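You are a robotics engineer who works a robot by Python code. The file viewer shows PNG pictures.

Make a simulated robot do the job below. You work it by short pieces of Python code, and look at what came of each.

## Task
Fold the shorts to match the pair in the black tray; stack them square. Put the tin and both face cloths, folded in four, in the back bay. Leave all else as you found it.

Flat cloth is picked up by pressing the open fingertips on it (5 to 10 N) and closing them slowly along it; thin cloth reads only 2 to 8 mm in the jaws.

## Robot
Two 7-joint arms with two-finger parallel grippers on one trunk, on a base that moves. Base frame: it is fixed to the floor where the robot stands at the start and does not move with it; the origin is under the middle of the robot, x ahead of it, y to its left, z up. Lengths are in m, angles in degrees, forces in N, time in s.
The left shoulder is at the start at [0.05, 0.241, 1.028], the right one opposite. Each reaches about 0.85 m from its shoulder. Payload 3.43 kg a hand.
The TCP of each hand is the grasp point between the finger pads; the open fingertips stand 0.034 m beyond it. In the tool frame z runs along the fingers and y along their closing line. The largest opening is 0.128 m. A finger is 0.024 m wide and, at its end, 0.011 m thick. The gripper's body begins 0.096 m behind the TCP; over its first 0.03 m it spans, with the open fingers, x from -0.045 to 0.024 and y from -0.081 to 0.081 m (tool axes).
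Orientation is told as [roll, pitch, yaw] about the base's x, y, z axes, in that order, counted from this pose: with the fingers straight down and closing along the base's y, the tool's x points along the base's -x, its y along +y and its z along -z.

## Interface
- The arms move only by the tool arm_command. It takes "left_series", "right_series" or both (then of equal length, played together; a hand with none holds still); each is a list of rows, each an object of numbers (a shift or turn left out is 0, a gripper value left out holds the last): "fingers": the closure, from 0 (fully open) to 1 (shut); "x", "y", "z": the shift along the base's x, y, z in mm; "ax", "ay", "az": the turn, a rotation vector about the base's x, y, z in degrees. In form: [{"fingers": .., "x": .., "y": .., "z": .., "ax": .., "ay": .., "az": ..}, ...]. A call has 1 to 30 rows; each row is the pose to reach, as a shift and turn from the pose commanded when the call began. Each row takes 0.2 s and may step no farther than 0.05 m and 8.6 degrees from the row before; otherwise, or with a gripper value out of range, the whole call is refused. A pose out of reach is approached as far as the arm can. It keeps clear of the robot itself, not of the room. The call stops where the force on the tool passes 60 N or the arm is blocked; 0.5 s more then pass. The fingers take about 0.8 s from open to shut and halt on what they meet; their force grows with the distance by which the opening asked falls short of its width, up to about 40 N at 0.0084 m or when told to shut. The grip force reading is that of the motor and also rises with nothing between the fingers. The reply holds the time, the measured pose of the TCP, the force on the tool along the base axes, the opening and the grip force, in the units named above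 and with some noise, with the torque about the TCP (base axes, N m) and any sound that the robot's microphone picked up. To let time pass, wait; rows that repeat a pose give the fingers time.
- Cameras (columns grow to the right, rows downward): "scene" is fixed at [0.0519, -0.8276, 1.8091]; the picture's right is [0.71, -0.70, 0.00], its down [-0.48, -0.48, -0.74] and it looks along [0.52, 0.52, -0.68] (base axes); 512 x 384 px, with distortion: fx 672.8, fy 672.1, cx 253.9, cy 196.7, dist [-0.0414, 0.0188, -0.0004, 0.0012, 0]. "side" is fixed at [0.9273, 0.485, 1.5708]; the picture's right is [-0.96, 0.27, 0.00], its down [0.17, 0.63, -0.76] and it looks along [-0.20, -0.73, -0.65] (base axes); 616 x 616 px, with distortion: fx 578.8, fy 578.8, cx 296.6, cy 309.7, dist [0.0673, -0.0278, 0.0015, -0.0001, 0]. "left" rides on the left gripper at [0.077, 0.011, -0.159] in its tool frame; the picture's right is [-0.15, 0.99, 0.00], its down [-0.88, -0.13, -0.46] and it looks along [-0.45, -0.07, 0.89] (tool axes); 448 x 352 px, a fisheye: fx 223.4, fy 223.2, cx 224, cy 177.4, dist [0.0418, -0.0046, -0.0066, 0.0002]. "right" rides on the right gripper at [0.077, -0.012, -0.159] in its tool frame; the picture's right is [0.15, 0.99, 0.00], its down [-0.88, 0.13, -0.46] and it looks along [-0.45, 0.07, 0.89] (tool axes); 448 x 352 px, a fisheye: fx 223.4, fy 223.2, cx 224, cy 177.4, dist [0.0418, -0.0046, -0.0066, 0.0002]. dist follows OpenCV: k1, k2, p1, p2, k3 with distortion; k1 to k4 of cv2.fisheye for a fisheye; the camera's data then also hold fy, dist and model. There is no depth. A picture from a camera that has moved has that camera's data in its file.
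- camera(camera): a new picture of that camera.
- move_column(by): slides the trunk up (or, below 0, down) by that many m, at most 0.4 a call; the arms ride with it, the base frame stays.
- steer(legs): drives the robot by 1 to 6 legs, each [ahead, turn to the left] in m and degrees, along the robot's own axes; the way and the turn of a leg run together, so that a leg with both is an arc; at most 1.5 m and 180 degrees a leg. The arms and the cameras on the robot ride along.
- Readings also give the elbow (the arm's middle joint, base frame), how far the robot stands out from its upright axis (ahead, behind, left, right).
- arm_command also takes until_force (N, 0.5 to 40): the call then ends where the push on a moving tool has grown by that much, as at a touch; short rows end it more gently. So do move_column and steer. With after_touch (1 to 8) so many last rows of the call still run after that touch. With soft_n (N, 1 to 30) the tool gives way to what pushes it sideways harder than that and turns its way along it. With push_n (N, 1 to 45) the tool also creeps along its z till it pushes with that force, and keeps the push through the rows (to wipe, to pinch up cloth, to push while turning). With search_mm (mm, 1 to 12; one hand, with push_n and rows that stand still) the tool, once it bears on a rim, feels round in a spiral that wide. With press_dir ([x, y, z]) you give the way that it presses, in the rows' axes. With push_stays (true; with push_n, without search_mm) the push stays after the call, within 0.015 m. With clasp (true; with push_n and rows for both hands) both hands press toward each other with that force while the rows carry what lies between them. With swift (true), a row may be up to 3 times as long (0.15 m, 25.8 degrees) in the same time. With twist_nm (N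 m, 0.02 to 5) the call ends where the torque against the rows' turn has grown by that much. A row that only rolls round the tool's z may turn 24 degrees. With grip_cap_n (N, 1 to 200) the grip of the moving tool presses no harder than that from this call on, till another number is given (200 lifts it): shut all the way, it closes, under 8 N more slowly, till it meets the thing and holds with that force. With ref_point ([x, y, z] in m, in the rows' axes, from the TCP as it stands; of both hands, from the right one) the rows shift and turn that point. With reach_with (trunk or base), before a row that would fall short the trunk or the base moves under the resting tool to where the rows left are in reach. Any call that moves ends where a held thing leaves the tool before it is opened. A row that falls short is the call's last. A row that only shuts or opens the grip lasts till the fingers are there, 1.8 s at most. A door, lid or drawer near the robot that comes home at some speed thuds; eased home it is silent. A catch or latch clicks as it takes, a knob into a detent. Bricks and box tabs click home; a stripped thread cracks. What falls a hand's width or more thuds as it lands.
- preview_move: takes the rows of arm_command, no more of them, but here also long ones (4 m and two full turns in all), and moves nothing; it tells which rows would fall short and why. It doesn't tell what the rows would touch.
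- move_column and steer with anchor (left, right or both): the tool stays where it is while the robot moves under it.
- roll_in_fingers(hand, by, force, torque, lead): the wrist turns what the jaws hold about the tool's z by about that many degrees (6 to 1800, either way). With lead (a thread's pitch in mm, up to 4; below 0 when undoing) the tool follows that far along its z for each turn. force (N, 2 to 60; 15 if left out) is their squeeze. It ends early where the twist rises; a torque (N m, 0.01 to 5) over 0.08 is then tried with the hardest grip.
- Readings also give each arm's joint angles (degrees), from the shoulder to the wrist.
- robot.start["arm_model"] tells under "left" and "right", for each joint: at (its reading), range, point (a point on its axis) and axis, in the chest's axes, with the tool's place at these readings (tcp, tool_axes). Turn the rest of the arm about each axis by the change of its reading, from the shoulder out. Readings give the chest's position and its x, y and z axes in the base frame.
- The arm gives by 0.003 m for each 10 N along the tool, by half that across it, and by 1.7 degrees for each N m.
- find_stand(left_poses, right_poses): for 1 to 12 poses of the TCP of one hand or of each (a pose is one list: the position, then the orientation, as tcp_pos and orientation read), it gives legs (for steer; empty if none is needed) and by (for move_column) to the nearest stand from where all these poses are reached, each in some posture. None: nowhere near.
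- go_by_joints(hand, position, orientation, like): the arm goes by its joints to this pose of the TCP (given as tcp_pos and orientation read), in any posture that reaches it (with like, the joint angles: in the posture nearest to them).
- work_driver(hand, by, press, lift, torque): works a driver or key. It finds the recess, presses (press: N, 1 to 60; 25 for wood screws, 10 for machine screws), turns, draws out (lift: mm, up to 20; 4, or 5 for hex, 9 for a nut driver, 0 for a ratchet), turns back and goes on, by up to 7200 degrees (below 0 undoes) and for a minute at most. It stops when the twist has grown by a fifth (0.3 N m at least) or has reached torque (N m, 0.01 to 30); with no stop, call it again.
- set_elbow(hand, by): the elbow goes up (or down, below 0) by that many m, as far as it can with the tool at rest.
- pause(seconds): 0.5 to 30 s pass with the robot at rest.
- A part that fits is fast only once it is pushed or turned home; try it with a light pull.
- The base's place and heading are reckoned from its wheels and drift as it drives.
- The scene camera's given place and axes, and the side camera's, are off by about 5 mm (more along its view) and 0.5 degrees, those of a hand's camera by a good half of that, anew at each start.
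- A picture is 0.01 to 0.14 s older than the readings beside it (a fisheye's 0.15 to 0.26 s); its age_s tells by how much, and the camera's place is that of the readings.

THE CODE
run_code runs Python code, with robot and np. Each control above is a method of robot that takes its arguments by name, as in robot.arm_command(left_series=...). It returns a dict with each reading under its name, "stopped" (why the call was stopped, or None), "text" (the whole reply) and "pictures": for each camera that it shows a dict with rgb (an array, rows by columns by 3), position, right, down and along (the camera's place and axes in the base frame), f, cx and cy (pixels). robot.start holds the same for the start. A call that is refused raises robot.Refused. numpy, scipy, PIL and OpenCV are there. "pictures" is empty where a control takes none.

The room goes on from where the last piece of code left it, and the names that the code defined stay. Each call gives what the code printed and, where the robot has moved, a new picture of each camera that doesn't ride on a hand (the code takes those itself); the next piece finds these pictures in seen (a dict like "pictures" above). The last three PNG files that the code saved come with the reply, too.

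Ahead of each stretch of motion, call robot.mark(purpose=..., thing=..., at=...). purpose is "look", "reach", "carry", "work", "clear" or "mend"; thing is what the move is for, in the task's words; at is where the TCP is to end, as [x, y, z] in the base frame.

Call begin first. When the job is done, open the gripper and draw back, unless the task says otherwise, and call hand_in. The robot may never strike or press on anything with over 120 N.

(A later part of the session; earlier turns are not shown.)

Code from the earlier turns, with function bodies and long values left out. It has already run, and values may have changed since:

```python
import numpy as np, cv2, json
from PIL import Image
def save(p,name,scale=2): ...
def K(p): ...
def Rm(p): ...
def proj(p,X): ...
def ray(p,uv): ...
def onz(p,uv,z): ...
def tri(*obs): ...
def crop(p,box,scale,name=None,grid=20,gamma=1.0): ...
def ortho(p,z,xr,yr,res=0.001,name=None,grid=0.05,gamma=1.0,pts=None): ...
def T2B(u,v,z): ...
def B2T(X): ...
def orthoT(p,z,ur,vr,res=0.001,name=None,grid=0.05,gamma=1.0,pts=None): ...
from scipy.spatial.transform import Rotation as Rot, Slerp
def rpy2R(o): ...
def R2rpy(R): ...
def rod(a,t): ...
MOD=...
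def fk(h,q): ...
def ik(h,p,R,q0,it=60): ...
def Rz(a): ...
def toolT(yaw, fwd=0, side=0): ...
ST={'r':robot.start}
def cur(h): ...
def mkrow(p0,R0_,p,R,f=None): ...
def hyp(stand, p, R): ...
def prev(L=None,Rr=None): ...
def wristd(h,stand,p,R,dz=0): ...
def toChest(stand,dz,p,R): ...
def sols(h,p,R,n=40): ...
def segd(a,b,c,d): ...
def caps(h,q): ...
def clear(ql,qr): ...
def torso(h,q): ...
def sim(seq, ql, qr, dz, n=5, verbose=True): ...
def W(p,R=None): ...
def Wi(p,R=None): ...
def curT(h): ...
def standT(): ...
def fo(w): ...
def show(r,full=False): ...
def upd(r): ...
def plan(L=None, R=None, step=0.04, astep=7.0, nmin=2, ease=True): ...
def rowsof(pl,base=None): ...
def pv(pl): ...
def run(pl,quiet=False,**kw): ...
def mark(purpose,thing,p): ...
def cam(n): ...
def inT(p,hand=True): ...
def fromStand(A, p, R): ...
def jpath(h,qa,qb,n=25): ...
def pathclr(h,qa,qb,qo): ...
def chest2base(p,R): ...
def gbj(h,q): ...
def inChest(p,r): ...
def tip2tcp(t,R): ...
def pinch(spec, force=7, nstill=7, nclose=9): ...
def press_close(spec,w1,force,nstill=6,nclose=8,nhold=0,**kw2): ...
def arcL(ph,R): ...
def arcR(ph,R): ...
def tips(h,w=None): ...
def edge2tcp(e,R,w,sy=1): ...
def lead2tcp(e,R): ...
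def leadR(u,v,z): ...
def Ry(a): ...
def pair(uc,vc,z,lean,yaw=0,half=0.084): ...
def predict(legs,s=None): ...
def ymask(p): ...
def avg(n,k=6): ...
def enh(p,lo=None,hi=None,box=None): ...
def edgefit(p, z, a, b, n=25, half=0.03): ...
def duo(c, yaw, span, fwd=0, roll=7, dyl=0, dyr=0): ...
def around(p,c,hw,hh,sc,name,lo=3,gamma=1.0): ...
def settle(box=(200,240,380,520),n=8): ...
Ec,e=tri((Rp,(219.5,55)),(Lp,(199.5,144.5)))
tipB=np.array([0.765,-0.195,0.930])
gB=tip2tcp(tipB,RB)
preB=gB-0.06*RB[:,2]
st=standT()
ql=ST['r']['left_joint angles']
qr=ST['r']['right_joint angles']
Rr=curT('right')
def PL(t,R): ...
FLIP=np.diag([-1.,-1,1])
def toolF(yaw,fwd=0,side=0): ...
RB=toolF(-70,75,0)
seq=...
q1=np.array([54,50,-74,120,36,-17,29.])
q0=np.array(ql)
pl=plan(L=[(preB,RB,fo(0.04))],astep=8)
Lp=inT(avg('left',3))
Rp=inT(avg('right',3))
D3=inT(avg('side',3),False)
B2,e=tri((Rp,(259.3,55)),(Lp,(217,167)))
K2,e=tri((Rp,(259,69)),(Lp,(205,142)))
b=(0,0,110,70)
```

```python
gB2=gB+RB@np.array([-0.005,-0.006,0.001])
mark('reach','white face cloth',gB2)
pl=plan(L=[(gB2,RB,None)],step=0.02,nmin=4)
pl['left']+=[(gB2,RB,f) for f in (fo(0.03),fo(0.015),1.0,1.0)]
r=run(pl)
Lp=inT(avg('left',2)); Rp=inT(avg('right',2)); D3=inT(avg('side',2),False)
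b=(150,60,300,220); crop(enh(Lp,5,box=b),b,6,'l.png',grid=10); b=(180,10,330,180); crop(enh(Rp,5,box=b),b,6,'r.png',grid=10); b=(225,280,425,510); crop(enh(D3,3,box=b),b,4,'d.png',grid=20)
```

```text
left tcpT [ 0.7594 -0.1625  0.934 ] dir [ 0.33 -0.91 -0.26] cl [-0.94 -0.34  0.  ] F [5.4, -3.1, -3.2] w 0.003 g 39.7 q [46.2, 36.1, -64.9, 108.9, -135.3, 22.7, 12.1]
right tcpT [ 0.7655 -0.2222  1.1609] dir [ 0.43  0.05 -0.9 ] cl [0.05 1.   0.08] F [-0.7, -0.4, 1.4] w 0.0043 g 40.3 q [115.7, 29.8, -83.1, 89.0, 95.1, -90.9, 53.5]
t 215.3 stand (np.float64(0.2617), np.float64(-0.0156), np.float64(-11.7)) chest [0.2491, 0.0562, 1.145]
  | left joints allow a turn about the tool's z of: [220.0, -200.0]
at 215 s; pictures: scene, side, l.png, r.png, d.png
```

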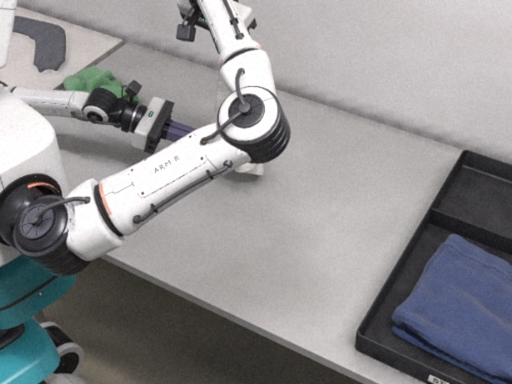

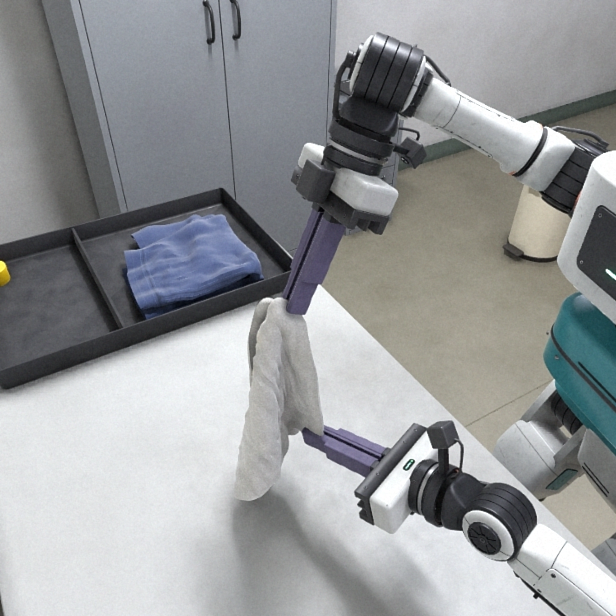

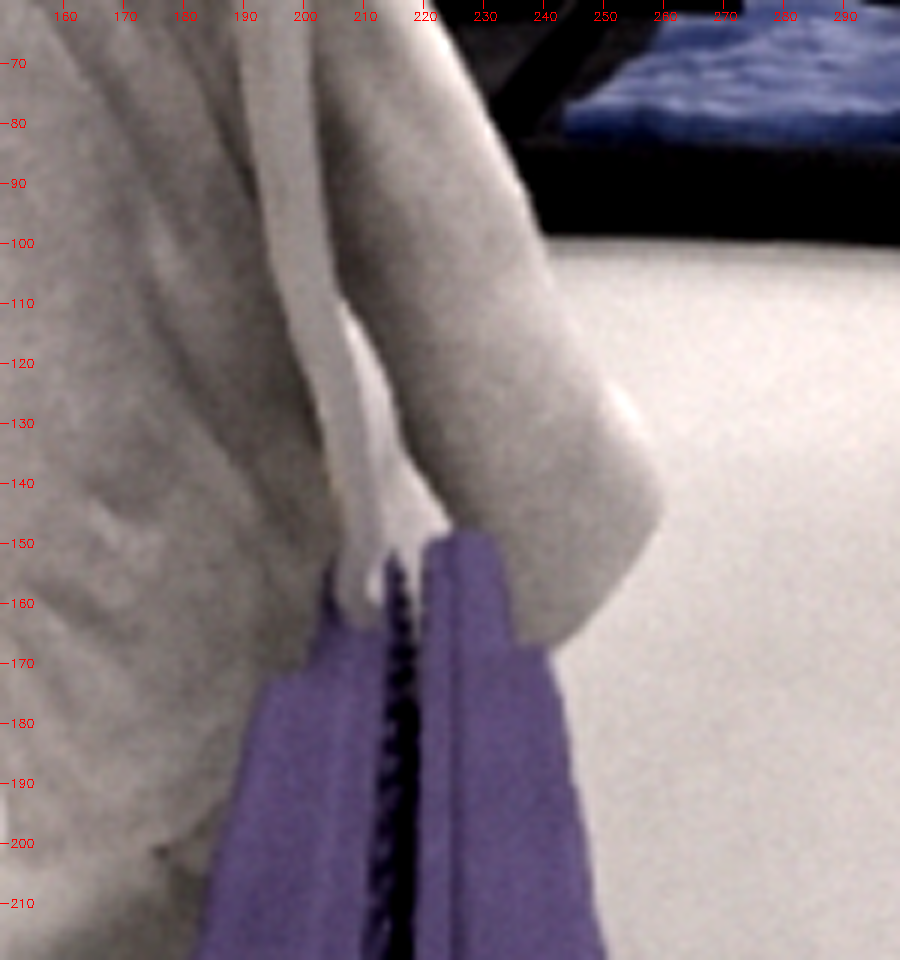

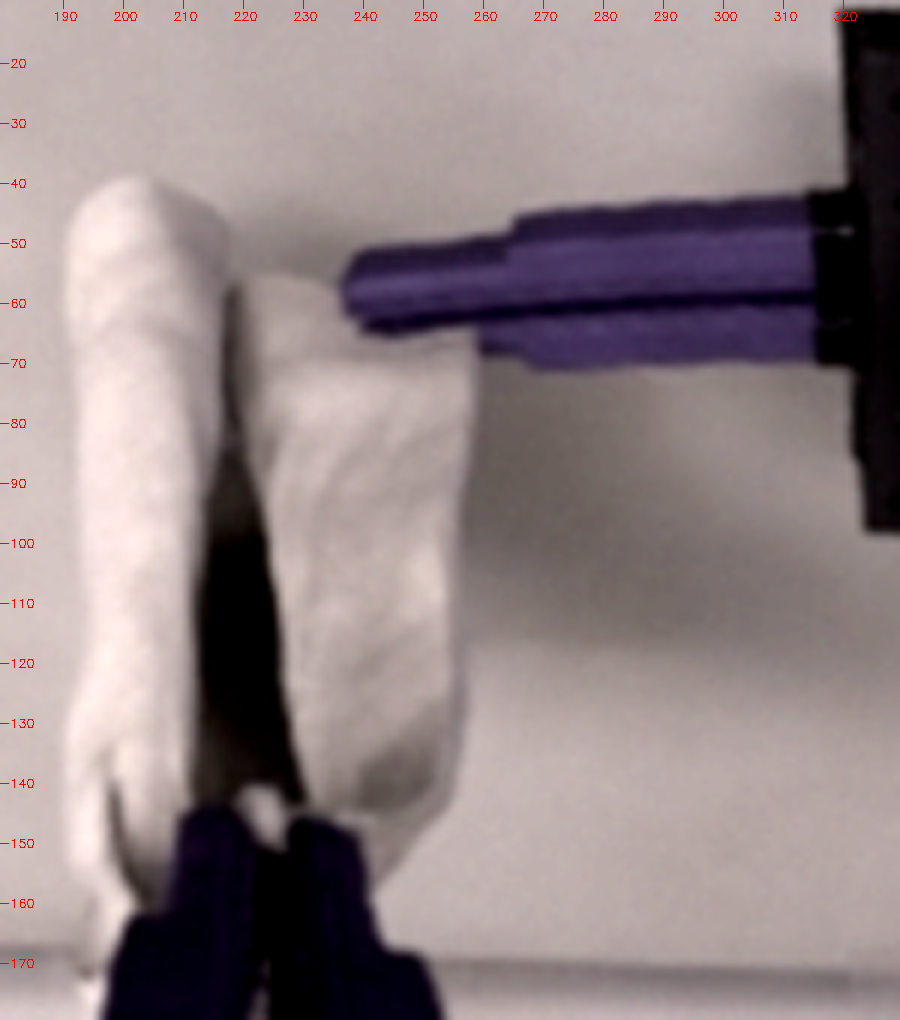

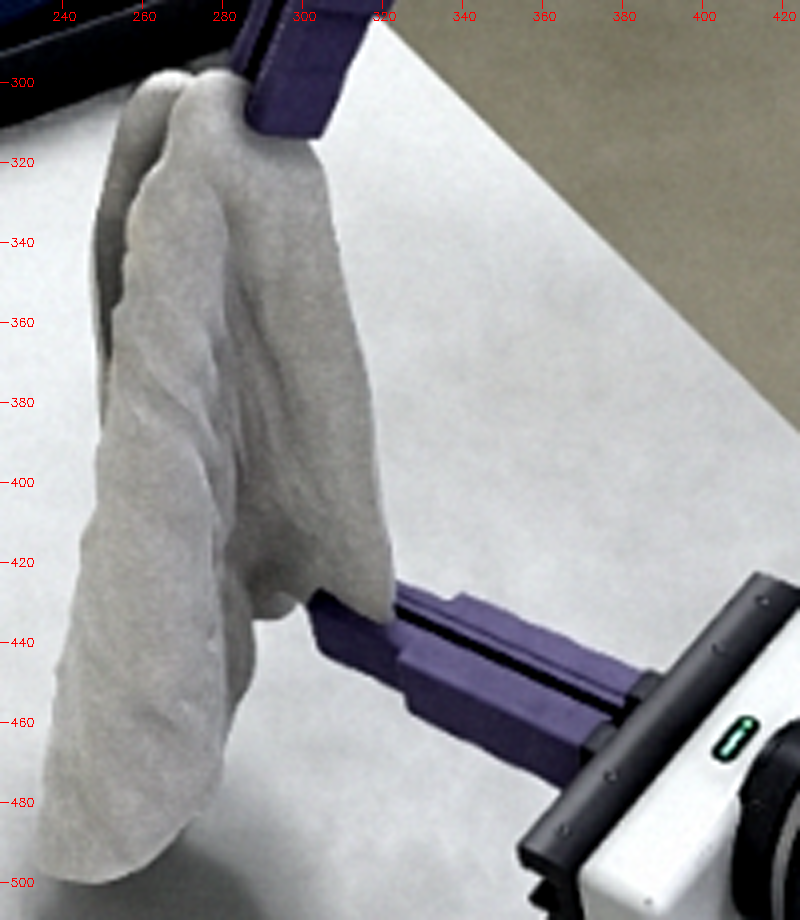

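```python
def tipT(h):
    p,R=curT(h); return p+0.034*R[:,2]
tL,tR=tipT('left'),tipT('right'); print(tL,tR,np.linalg.norm(tL-tR))
ql=ST['r']['left_joint angles']; qr=ST['r']['right_joint angles']
Lw=[];Rw=[]
tR1=np.array([0.71,-0.235,1.09])
for t in (0.25,0.5,0.75,1.0):
    a=tR+(tR1-tR)*t; ang=np.radians(8+82*t); rad=0.203+0.005*t
    b=a+np.array([-0.008*(1-t),rad*np.sin(ang),-rad*np.cos(ang)])
    Lw.append((*PL(b,toolF(-70-20*t,75-62*t,20*t)),None)); Rw.append((*PL(a,toolT(-5+5*t,25+10*t,5+2*t)),None))
    print(a.round(3),b.round(3))
seq=[(st,curT('left'),curT('right'))]+[(st,l[:2],r_[:2]) for l,r_ in zip(Lw,Rw)]
seq+=[(st,PL([0.80,-0.025,1.0],toolF(-90,12,20)),PL([0.80,-0.235,1.0],toolT(0,40,7))),
 (st,PL([0.92,-0.025,0.92],toolF(-90,12,25)),PL([0.92,-0.235,0.92],toolT(0,40,7))),
 (st,PL([0.76,-0.025,0.83],toolF(-90,10,45)),PL([0.76,-0.235,0.82],toolT(0,30,7)))]
sim(seq,ql,qr,0.117)
pl=plan(L=Lw,R=Rw,step=0.025,astep=5); print(len(pl['left']),pv(pl))
```

```text
[ 0.77070968 -0.19328968  0.92508591] [ 0.78001329 -0.22045875  1.13020279] 0.20711748399948993
[ 0.763 -0.224  1.12 ] [ 0.757 -0.127  0.941]
[ 0.745 -0.228  1.11 ] [ 0.741 -0.073  0.975]
[ 0.728 -0.231  1.1  ] [ 0.726 -0.038  1.028]
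[ 0.71  -0.235  1.09 ] [ 0.71  -0.027  1.09 ]
L [  46.   36.  -65.  109. -135.   22.   12.] 0.000 0.165 | R [116.  30. -83.  89.  95. -91.  53.] 0.000 0.203 | clr (np.float64(0.159), 5, 5)
L [  59.   47.  -67.  119. -121.   41.   11.] 0.000 0.176 | R [115.  35. -83.  98.  94. -88.  56.] 0.000 0.188 | clr (np.float64(0.155), 4, 3)
L [  73.   49.  -66.  124. -107.   62.    9.] 0.000 0.168 | R [114.  40. -82. 106.  92. -86.  58.] 0.000 0.169 | clr (np.float64(0.124), 4, 3)
L [ 88.  44. -65. 122. -96.  84.   8.] 0.000 0.15 | R [113.  44. -82. 113.  90. -83.  59.] 0.000 0.152 | clr (np.float64(0.098), 4, 3)
L [103.  32. -66. 113. -89. 102.   6.] 0.000 0.133 | R [112.  49. -81. 121.  88. -81.  61.] 0.000 0.138 | clr (np.float64(0.081), 4, 3)
L [  93.   34.  -74.  104. -102.   92.   -8.] 0.000 0.201 | R [ 99.  44. -90. 113.  68. -66.  60.] 0.000 0.196 | clr (np.float64(0.081), 4, 3)
L [  85.   29.  -80.   83. -113.   76.  -22.] 0.000 0.235 | R [ 90.  29. -94.  82.  66. -53.  48.] 0.000 0.236 | clr (np.float64(0.078), 4, 3)
L [  71.   31.  -98.  125. -159.   92.   23.] 0.000 0.088 | R [  83.   44. -100.  112.   55.  -58.   65.] 0.000 0.191 | clr (np.float64(0.071), 4, 3)
16 every row is in reach
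at 215 s; pictures: scene, side
```

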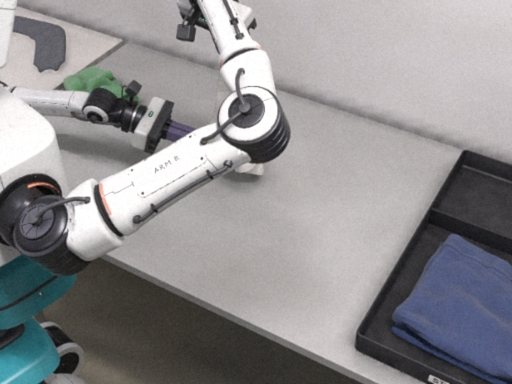

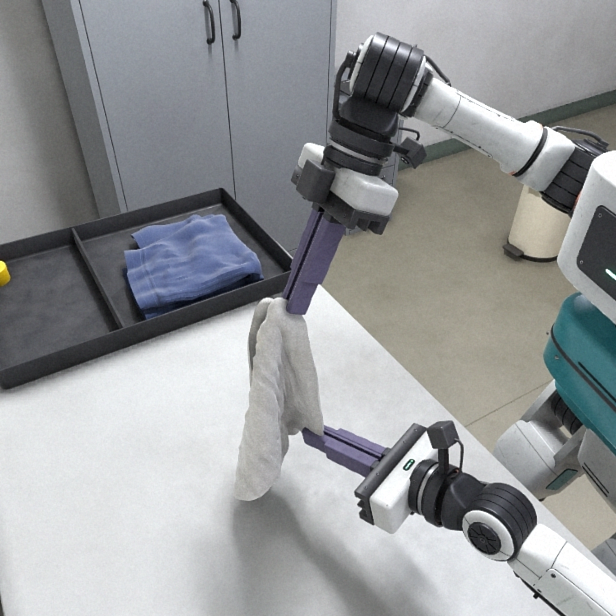

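```python
Lw=[];Rw=[]
for t,z in ((0.25,1.135),(0.5,1.135),(0.75,1.12),(1.0,1.095)):
    a=tR+(tR1-tR)*t; a[2]=z; ang=np.radians(8+82*t); rad=0.203+0.005*t
    b=a+np.array([-0.008*(1-t),rad*np.sin(ang),-rad*np.cos(ang)])
    Lw.append((*PL(b,toolF(-70-20*t,75-62*t,20*t)),None)); Rw.append((*PL(a,toolT(-5+5*t,25+10*t,5+2*t)),None))
pl=plan(L=Lw,R=Rw,step=0.022,astep=4.5); print(len(pl['left']),pv(pl))
mark('work','white face cloth',Lw[-1][0])
r=run(pl)
Lp=inT(cam('left')); Rp=inT(cam('right')); D3=inT(cam('side'),False)
save(Lp,'l.png',2); save(Rp,'r.png',2); b=(200,240,500,560); crop(enh(D3,3,box=b),b,3,'d.png',grid=20)
```

```text
18 every row is in reach
left tcpT [ 0.698  -0.0196  1.1263] dir [ 0.34 -0.21 -0.92] cl [-0.94 -0.08 -0.33] F [2.8, -1.6, -1.7] w 0.0029 g 40.4 q [107.1, 32.9, -69.8, 112.8, -85.9, 100.0, 5.4]
right tcpT [ 0.6903 -0.2383  1.1223] dir [ 0.57  0.12 -0.81] cl [-0.07  0.99  0.1 ] F [-0.5, 0.4, 1.9] w 0.0043 g 40.2 q [113.1, 48.8, -81.3, 120.2, 89.2, -81.6, 60.6]
t 219.3 stand (np.float64(0.2617), np.float64(-0.0156), np.float64(-11.7)) chest [0.249, 0.0562, 1.1444]
  | left joints allow a turn about the tool's z of: [170.0, -170.0]
  | right joints allow a turn about the tool's z of: [110.0, -230.0]
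at 220 s; pictures: scene, side, l.png, r.png, d.png
```

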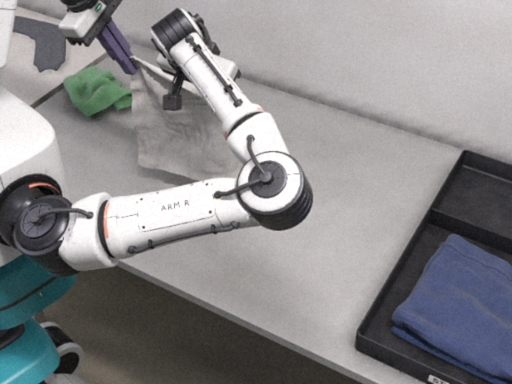

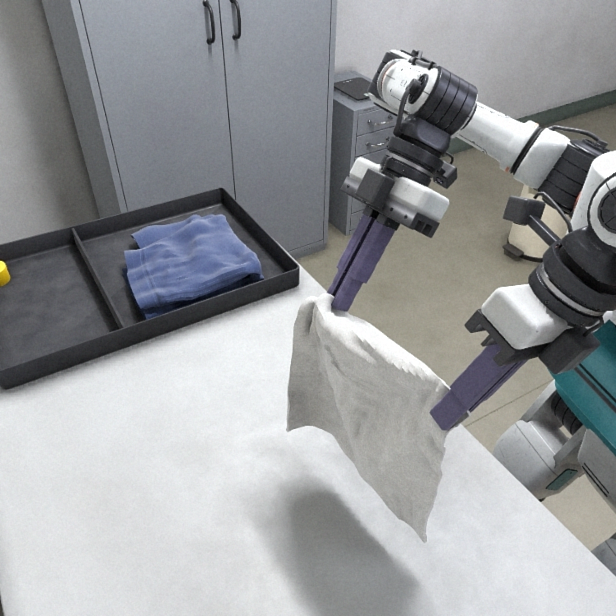

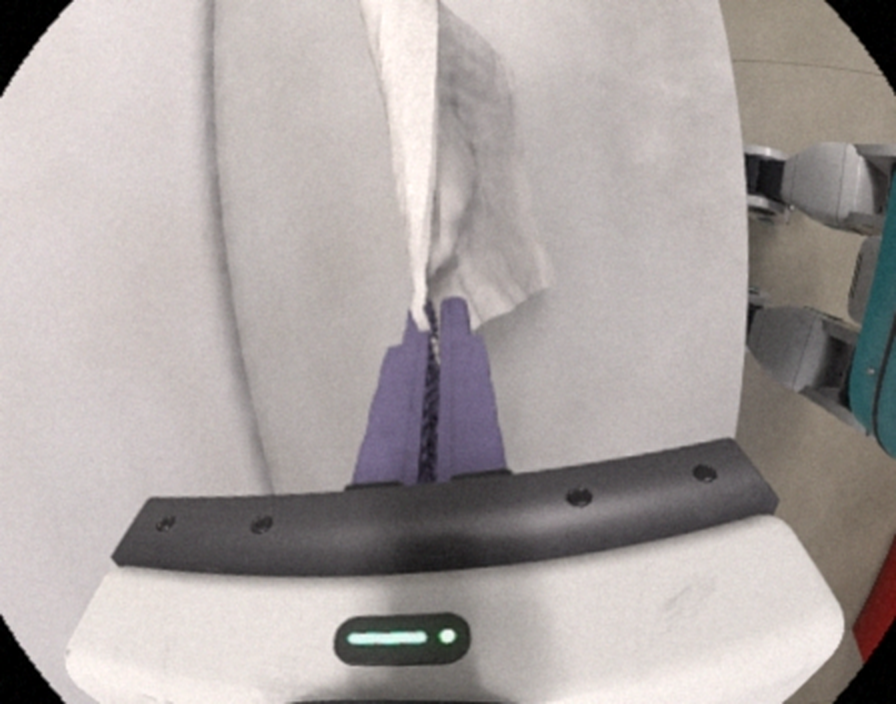

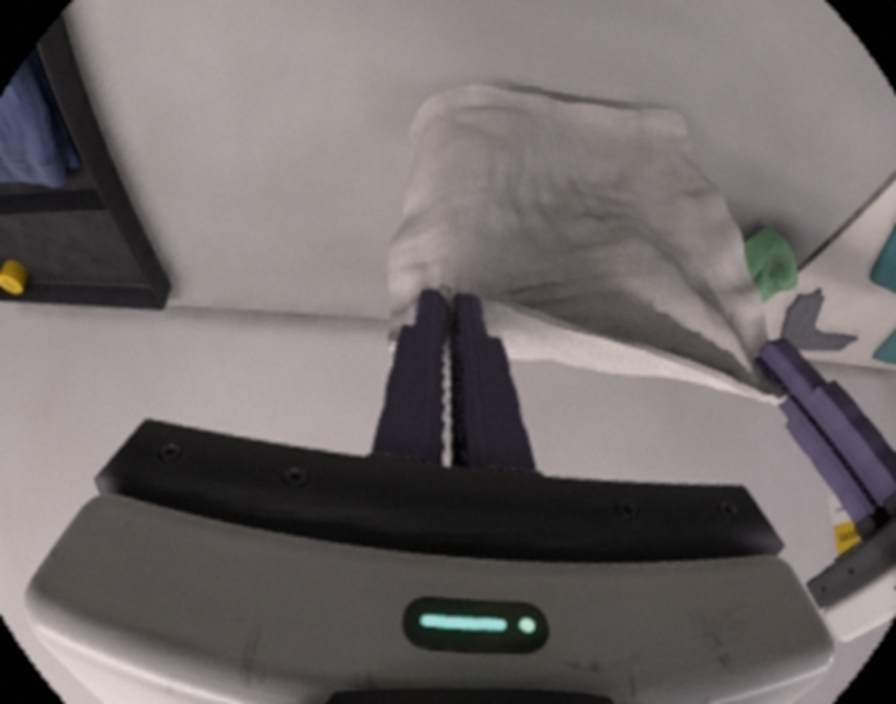

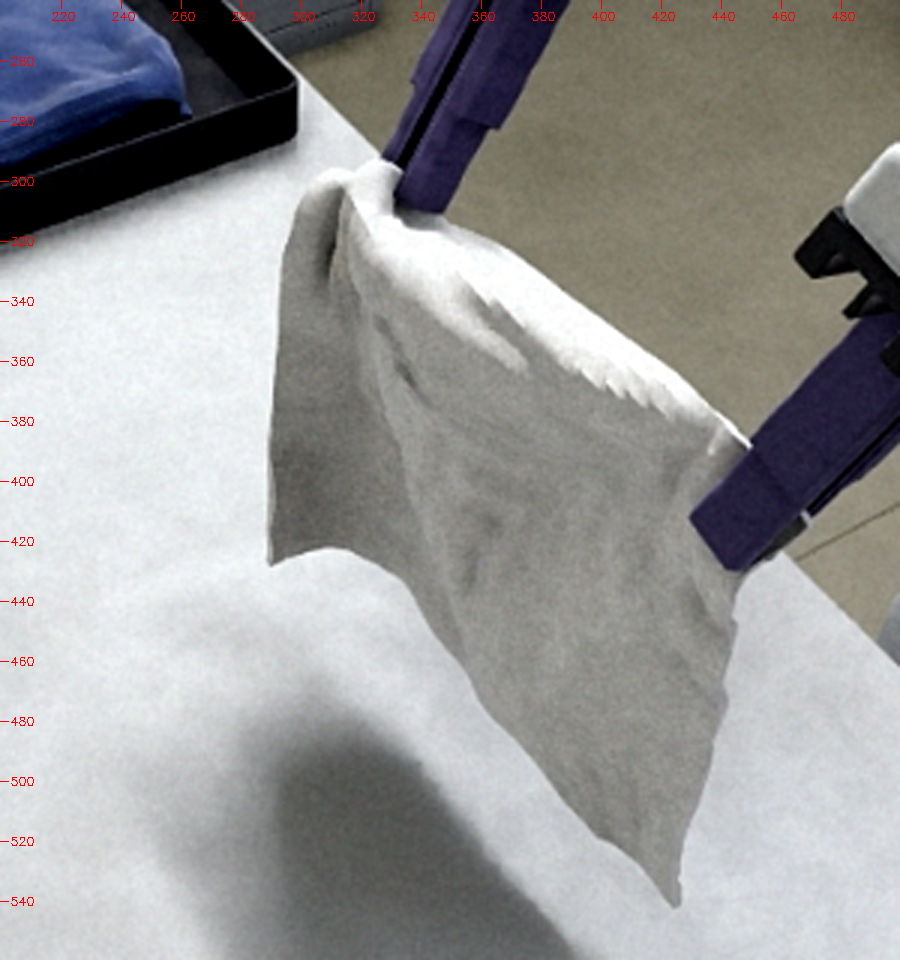

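```python
settle(box=(270,280,470,560),n=10)
Lp=inT(avg('left',2)); Rp=inT(avg('right',2)); D3=inT(avg('side',2),False); S3=inT(avg('scene',2),False)
b=(170,20,420,220); crop(enh(Rp,5,box=b),b,4,'r.png',grid=20); b=(260,270,480,560); crop(enh(D3,3,box=b),b,3.5,'d.png',grid=20); b=(100,40,260,200); crop(enh(S3,25,box=b),b,6,'s.png',grid=10)
```

```text
3.4
at 222 s; pictures: r.png, d.png, s.png
```

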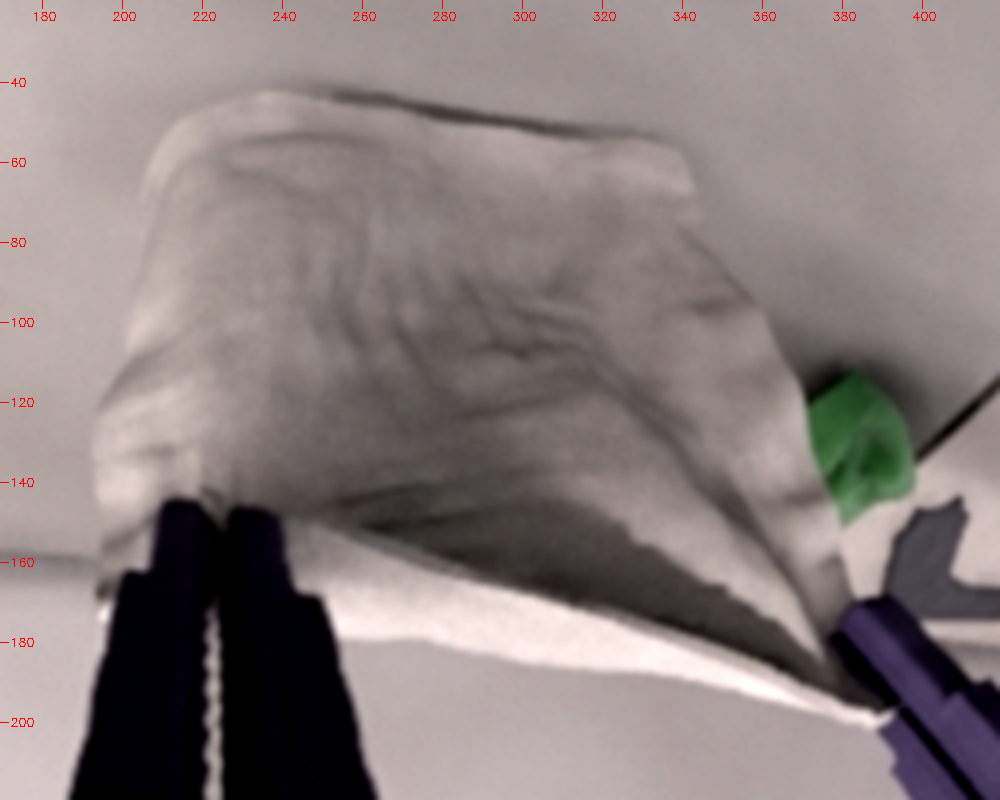

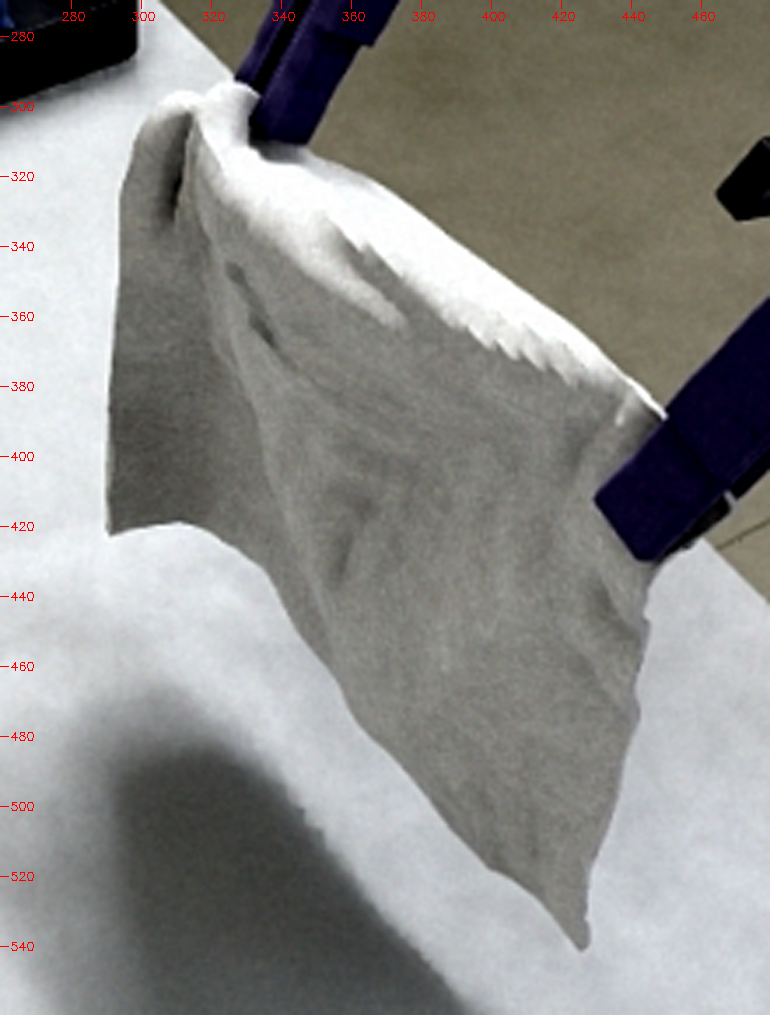

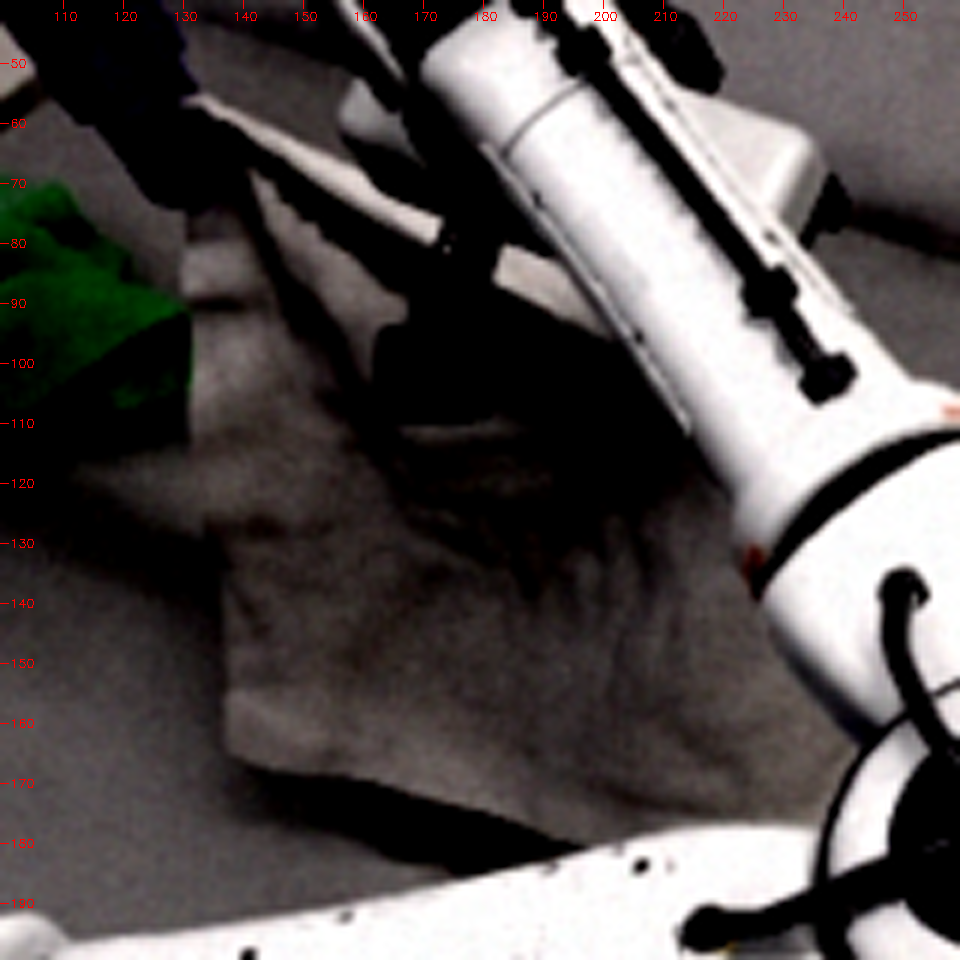

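```python
def sd(x,y): return (x-10.5,y+1)   # side-camera pixel, corrected against the fingertips
print('C',tri((Rp,(341,57)),(D3,sd(426,541)),(S3,(137,165))))
print('C RD',tri((Rp,(341,57)),(D3,sd(426,541))))
for uv in [(205,70),(204,85),(208,58)]: print('D',uv,tri((Rp,uv),(D3,sd(290.5,422))))
print('mid',tri((Rp,(236,42.5)),(D3,sd(334,431))))
print('A tip',tri((Rp,(195,172)),(D3,sd(304,298))))
print(tipT('left'),tipT('right'))
```

```text
C (array([ 0.69515402, -0.01254343,  0.85391112]), [0.0017, 0.0048, 0.0051])
C RD (array([ 0.69608255, -0.01489142,  0.85240888]), [0.0024, 0.0024])
D (205, 70) (array([ 0.76831581, -0.25216891,  0.88007503]), [0.0017, 0.0017])
D (204, 85) (array([ 0.77880942, -0.24503415,  0.90142413]), [0.0092, 0.0092])
D (208, 58) (array([ 0.7590678 , -0.25555223,  0.86425015]), [0.0061, 0.0061])
mid (array([ 0.71447924, -0.21169965,  0.86725333]), [0.0006, 0.0006])
A tip (array([ 0.73727068, -0.25983139,  1.09902821]), [0.0012, 0.0012])
[ 0.70955983 -0.02673942  1.09513708] [ 0.70964834 -0.23431906  1.09460527]
at 222 s; pictures: none, as the robot has not moved
```

```python
vL,vR=-0.025,-0.236
way=[(0.738,1.06,20,42),(0.775,1.02,20,50),(0.825,0.975,18,56),(0.875,0.935,18,58),(0.925,0.90,20,55)]
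Lw=[(*PL([u,vL,z],toolF(-90,12,a)),None) for u,z,a,b in way]; Rw=[(*PL([u,vR,z-0.003],toolT(0,b,7)),None) for u,z,a,b in way]
ql=ST['r']['left_joint angles']; qr=ST['r']['right_joint angles']
sim([(st,curT('left'),curT('right'))]+[(st,l[:2],r_[:2]) for l,r_ in zip(Lw,Rw)],ql,qr,0.117)
pl=plan(L=Lw,R=Rw,step=0.02,astep=4.5); t=pv(pl); print(len(pl['left']),t)
if t.startswith('every'):
    mark('work','white face cloth',Lw[-1][0]); r=run(pl)
    Lp=inT(cam('left')); Rp=inT(cam('right')); D3=inT(cam('side'),False)
    save(Lp,'l.png',2); save(Rp,'r.png',2); b=(120,280,460,600); crop(enh(D3,3,box=b),b,3,'d.png',grid=20)
```

```text
L [107.  33. -70. 113. -86. 100.   5.] 0.000 0.132 | R [113.  49. -81. 120.  89. -81.  60.] 0.000 0.137 | clr (np.float64(0.08), 4, 3)
L [103.  34. -73. 112. -91.  97.   1.] 0.000 0.158 | R [107.  51. -86. 125.  74. -73.  64.] 0.000 0.144 | clr (np.float64(0.081), 4, 3)
L [ 98.  35. -77. 108. -97.  92.  -4.] 0.000 0.183 | R [ 99.  51. -91. 126.  54. -65.  70.] 0.000 0.154 | clr (np.float64(0.09), 4, 3)
L [  93.   34.  -79.   98. -100.   86.  -13.] 0.000 0.219 | R [ 90.  48. -94. 119.  36. -57.  75.] 0.000 0.18 | clr (np.float64(0.1), 4, 3)
L [  89.   31.  -82.   87. -103.   80.  -21.] 0.000 0.235 | R [ 84.  42. -96. 108.  28. -49.  76.] 0.000 0.209 | clr (np.float64(0.112), 4, 3)
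L [  86.   27.  -83.   75. -106.   74.  -27.] 0.000 0.235 | R [ 83.  34. -98.  92.  34. -42.  70.] 0.000 0.231 | clr (np.float64(0.106), 4, 3)
18 every row is in reach
left tcpT [ 0.9133 -0.0188  0.9308] dir [ 0.35 -0.2  -0.92] cl [-0.94 -0.07 -0.34] F [2.1, -1.8, -0.7] w 0.0029 g 39.8 q [85.7, 27.8, -82.4, 76.3, -106.9, 74.0, -27.1]
right tcpT [ 0.8972 -0.2407  0.917 ] dir [ 0.82  0.13 -0.57] cl [-0.1   0.99  0.08] F [-0.4, 1.9, 2.5] w 0.0043 g 39.8 q [84.0, 34.5, -98.4, 92.3, 34.3, -41.6, 71.2]
t 226.1 stand (np.float64(0.2617), np.float64(-0.0156), np.float64(-11.7)) chest [0.249, 0.0562, 1.1435]
  | left joints allow a turn about the tool's z of: [140.0, -230.0]
  | right joints allow a turn about the tool's z of: [180.0, -300.0]
at 226 s; pictures: scene, side, l.png, r.png, d.png
```

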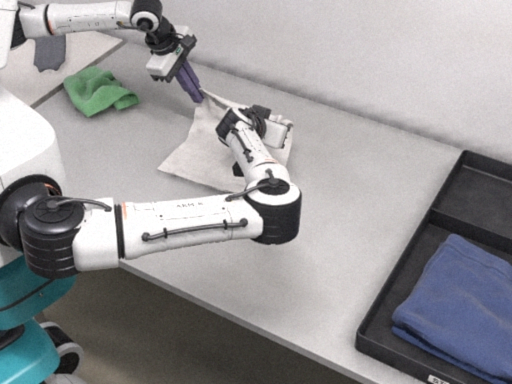

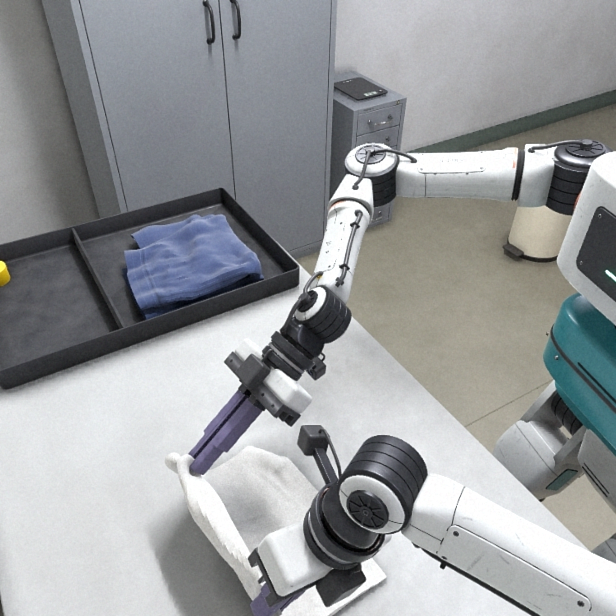

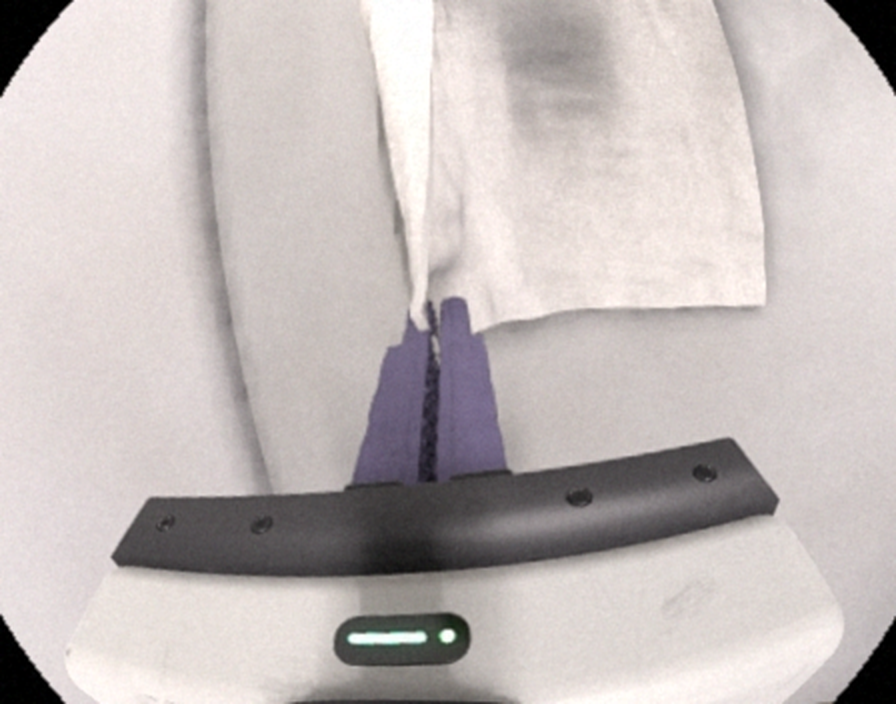

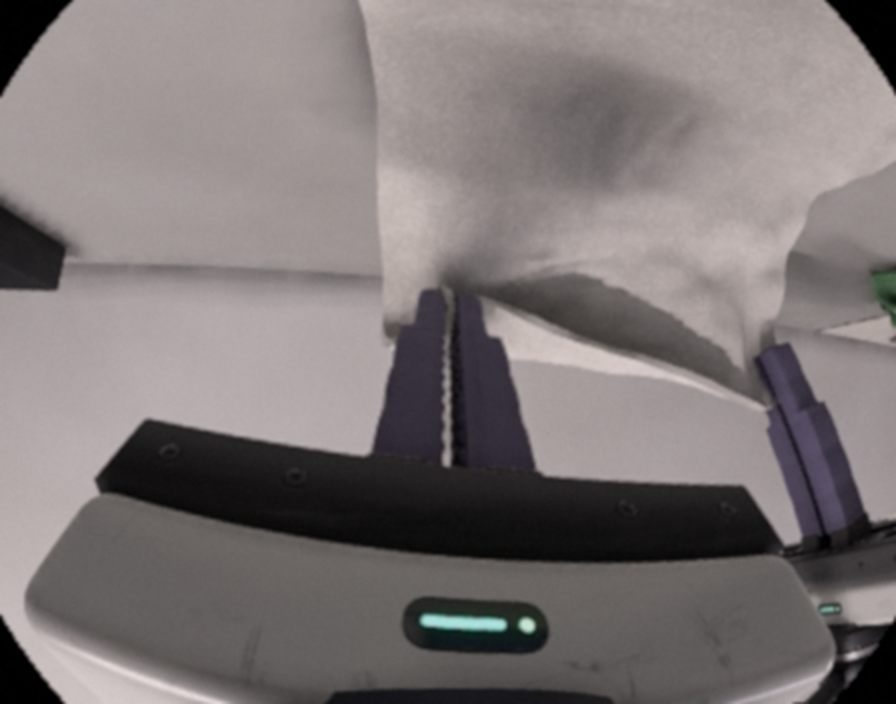

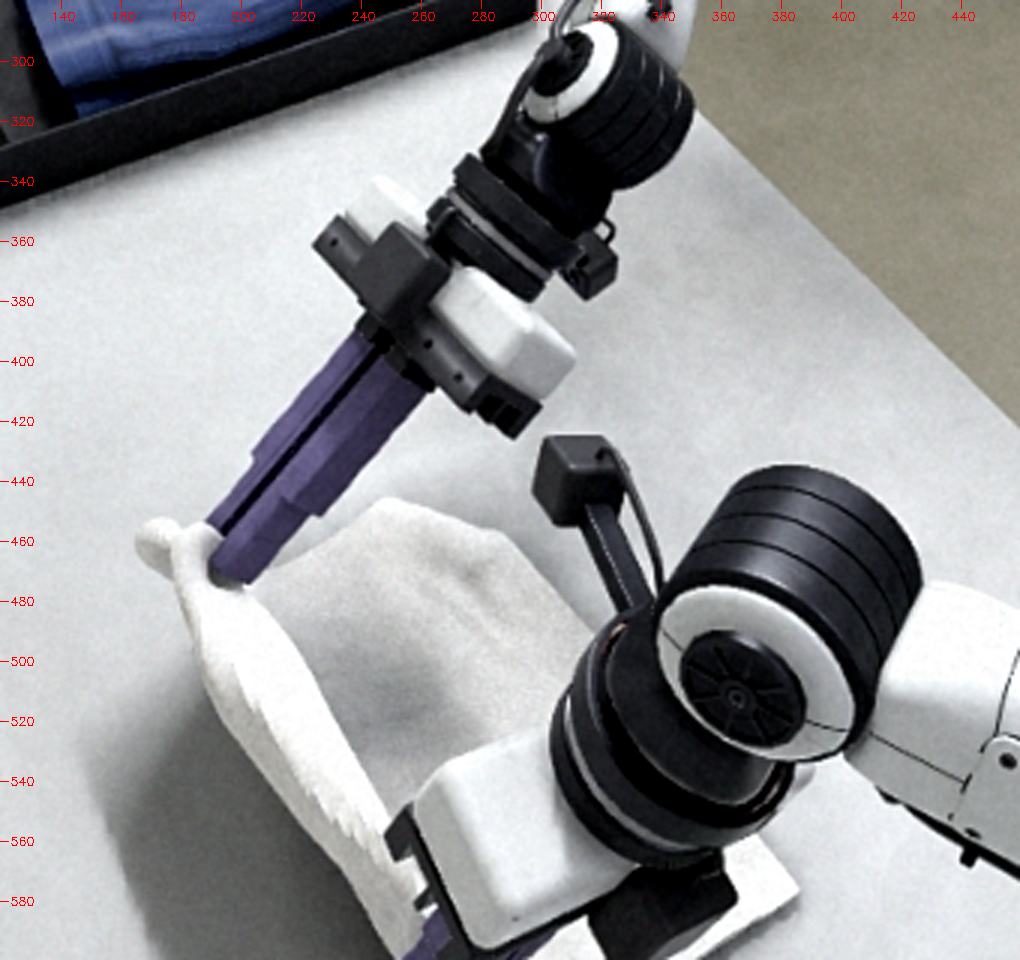

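```python
D3=inT(avg('side',3),False); S3=inT(avg('scene',3),False); Lp=inT(avg('left',3)); Rp=inT(avg('right',3))
def fixD(p):
    q=dict(p); q['cx']=p['cx']+10.5; q['cy']=p['cy']-1; return q
Dq=fixD(D3)
ims=[ortho(enh(p,10),0.804,(0.68,1.0),(-0.34,0.06),0.0008) for p in (Dq,S3,Lp,Rp)]
Image.fromarray(np.vstack([np.hstack(ims[:2]),np.hstack(ims[2:])])).save('o.png')
print('C',onz(Lp,(382.5,152),0.804),onz(Dq,(386,576),0.804),onz(S3,(158,168),0.804))
print(onz(Dq,(247,446),0.812),onz(Dq,(286,457),0.808))
b=(200,420,330,520); crop(enh(D3,20,box=b),b,7,'d.png',grid=10)
```

```text
C [ 0.75435269 -0.01667869  0.804     ] [ 0.75206919 -0.02206653  0.804     ] [ 0.75482392 -0.01373729  0.804     ]
[ 0.82433952 -0.29156238  0.812     ] [ 0.77986851 -0.24537297  0.808     ]
at 226 s; pictures: o.png, d.png
```

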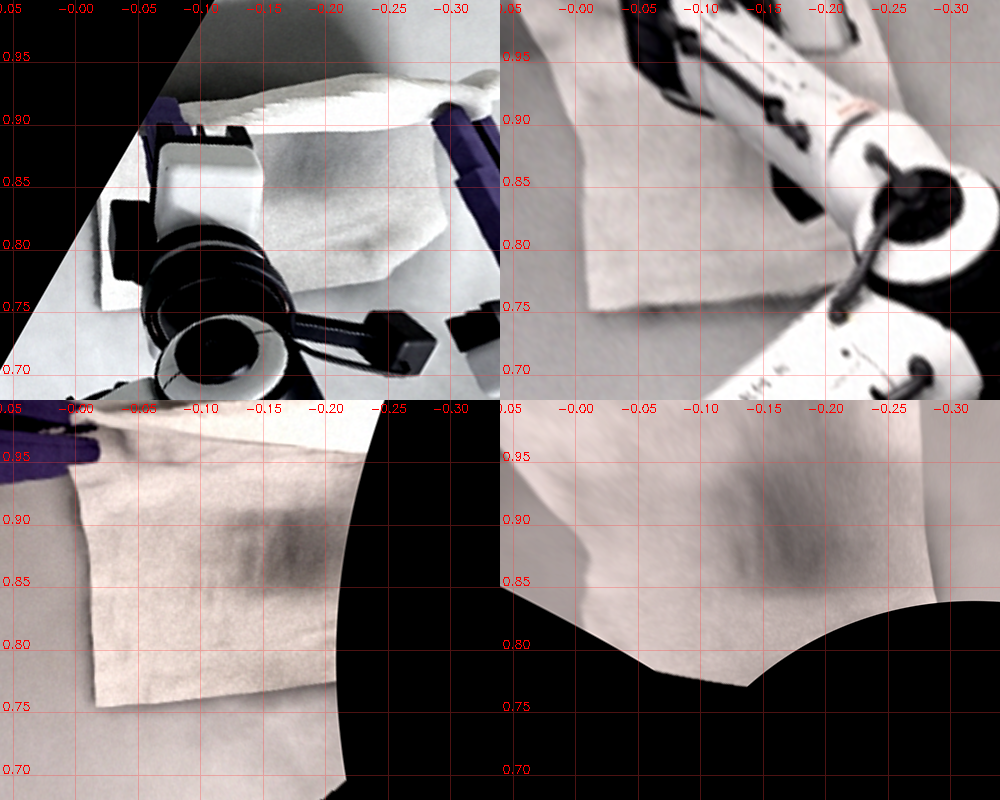

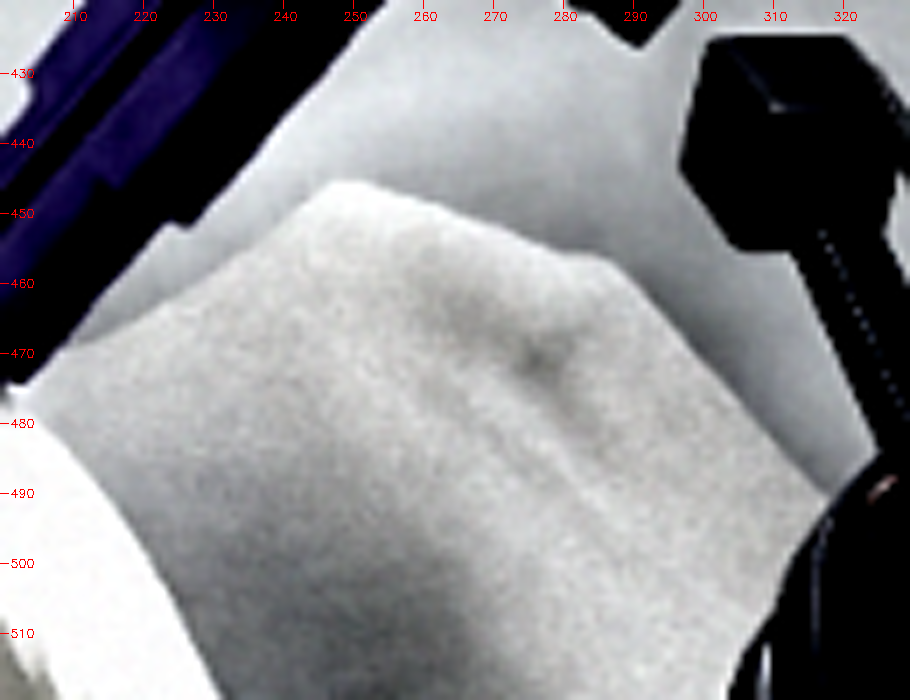

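```python
pL,RL=curT('left'); pR,RR=curT('right'); d=np.array([0.07,0.045,-0.003])
pl=plan(L=[(pL+d,toolF(-90,12,25),None)],R=[(pR+d,RR,None)],step=0.015); t=pv(pl); print(len(pl['left']),t)
if t.startswith('every'):
    mark('mend','white face cloth',pL+d); r=run(pl)
    D3=inT(avg('side',3),False); S3=inT(avg('scene',3),False); Lp=inT(avg('left',3)); Rp=inT(avg('right',3)); Dq=fixD(D3)
    ims=[ortho(enh(p,10),0.804,(0.72,1.04),(-0.30,0.10),0.0008) for p in (Dq,S3,Lp,Rp)]
    Image.fromarray(np.vstack([np.hstack(ims[:2]),np.hstack(ims[2:])])).save('o.png')
    b=(160,440,300,560); crop(enh(D3,20,box=b),b,7,'d.png',grid=10)
```

```text
7 every row is in reach
left tcpT [0.9836 0.0259 0.9282] dir [ 0.42 -0.18 -0.89] cl [-0.91 -0.09 -0.41] F [0.7, -2.3, -1.5] w 0.0029 g 39.9 q [85.3, 27.1, -82.0, 62.6, -107.6, 68.3, -38.5]
right tcpT [ 0.9677 -0.1957  0.9134] dir [ 0.81  0.13 -0.57] cl [-0.1   0.99  0.08] F [-1.0, 1.9, 3.2] w 0.0043 g 40.0 q [83.3, 18.6, -97.5, 70.1, 41.3, -37.0, 64.0]
t 228.0 stand (np.float64(0.2617), np.float64(-0.0156), np.float64(-11.7)) chest [0.2491, 0.0562, 1.1435]
  | left joints allow a turn about the tool's z of: [130.0, -220.0]
  | right joints allow a turn about the tool's z of: [170.0, -290.0]
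at 228 s; pictures: scene, side, o.png, d.png
```

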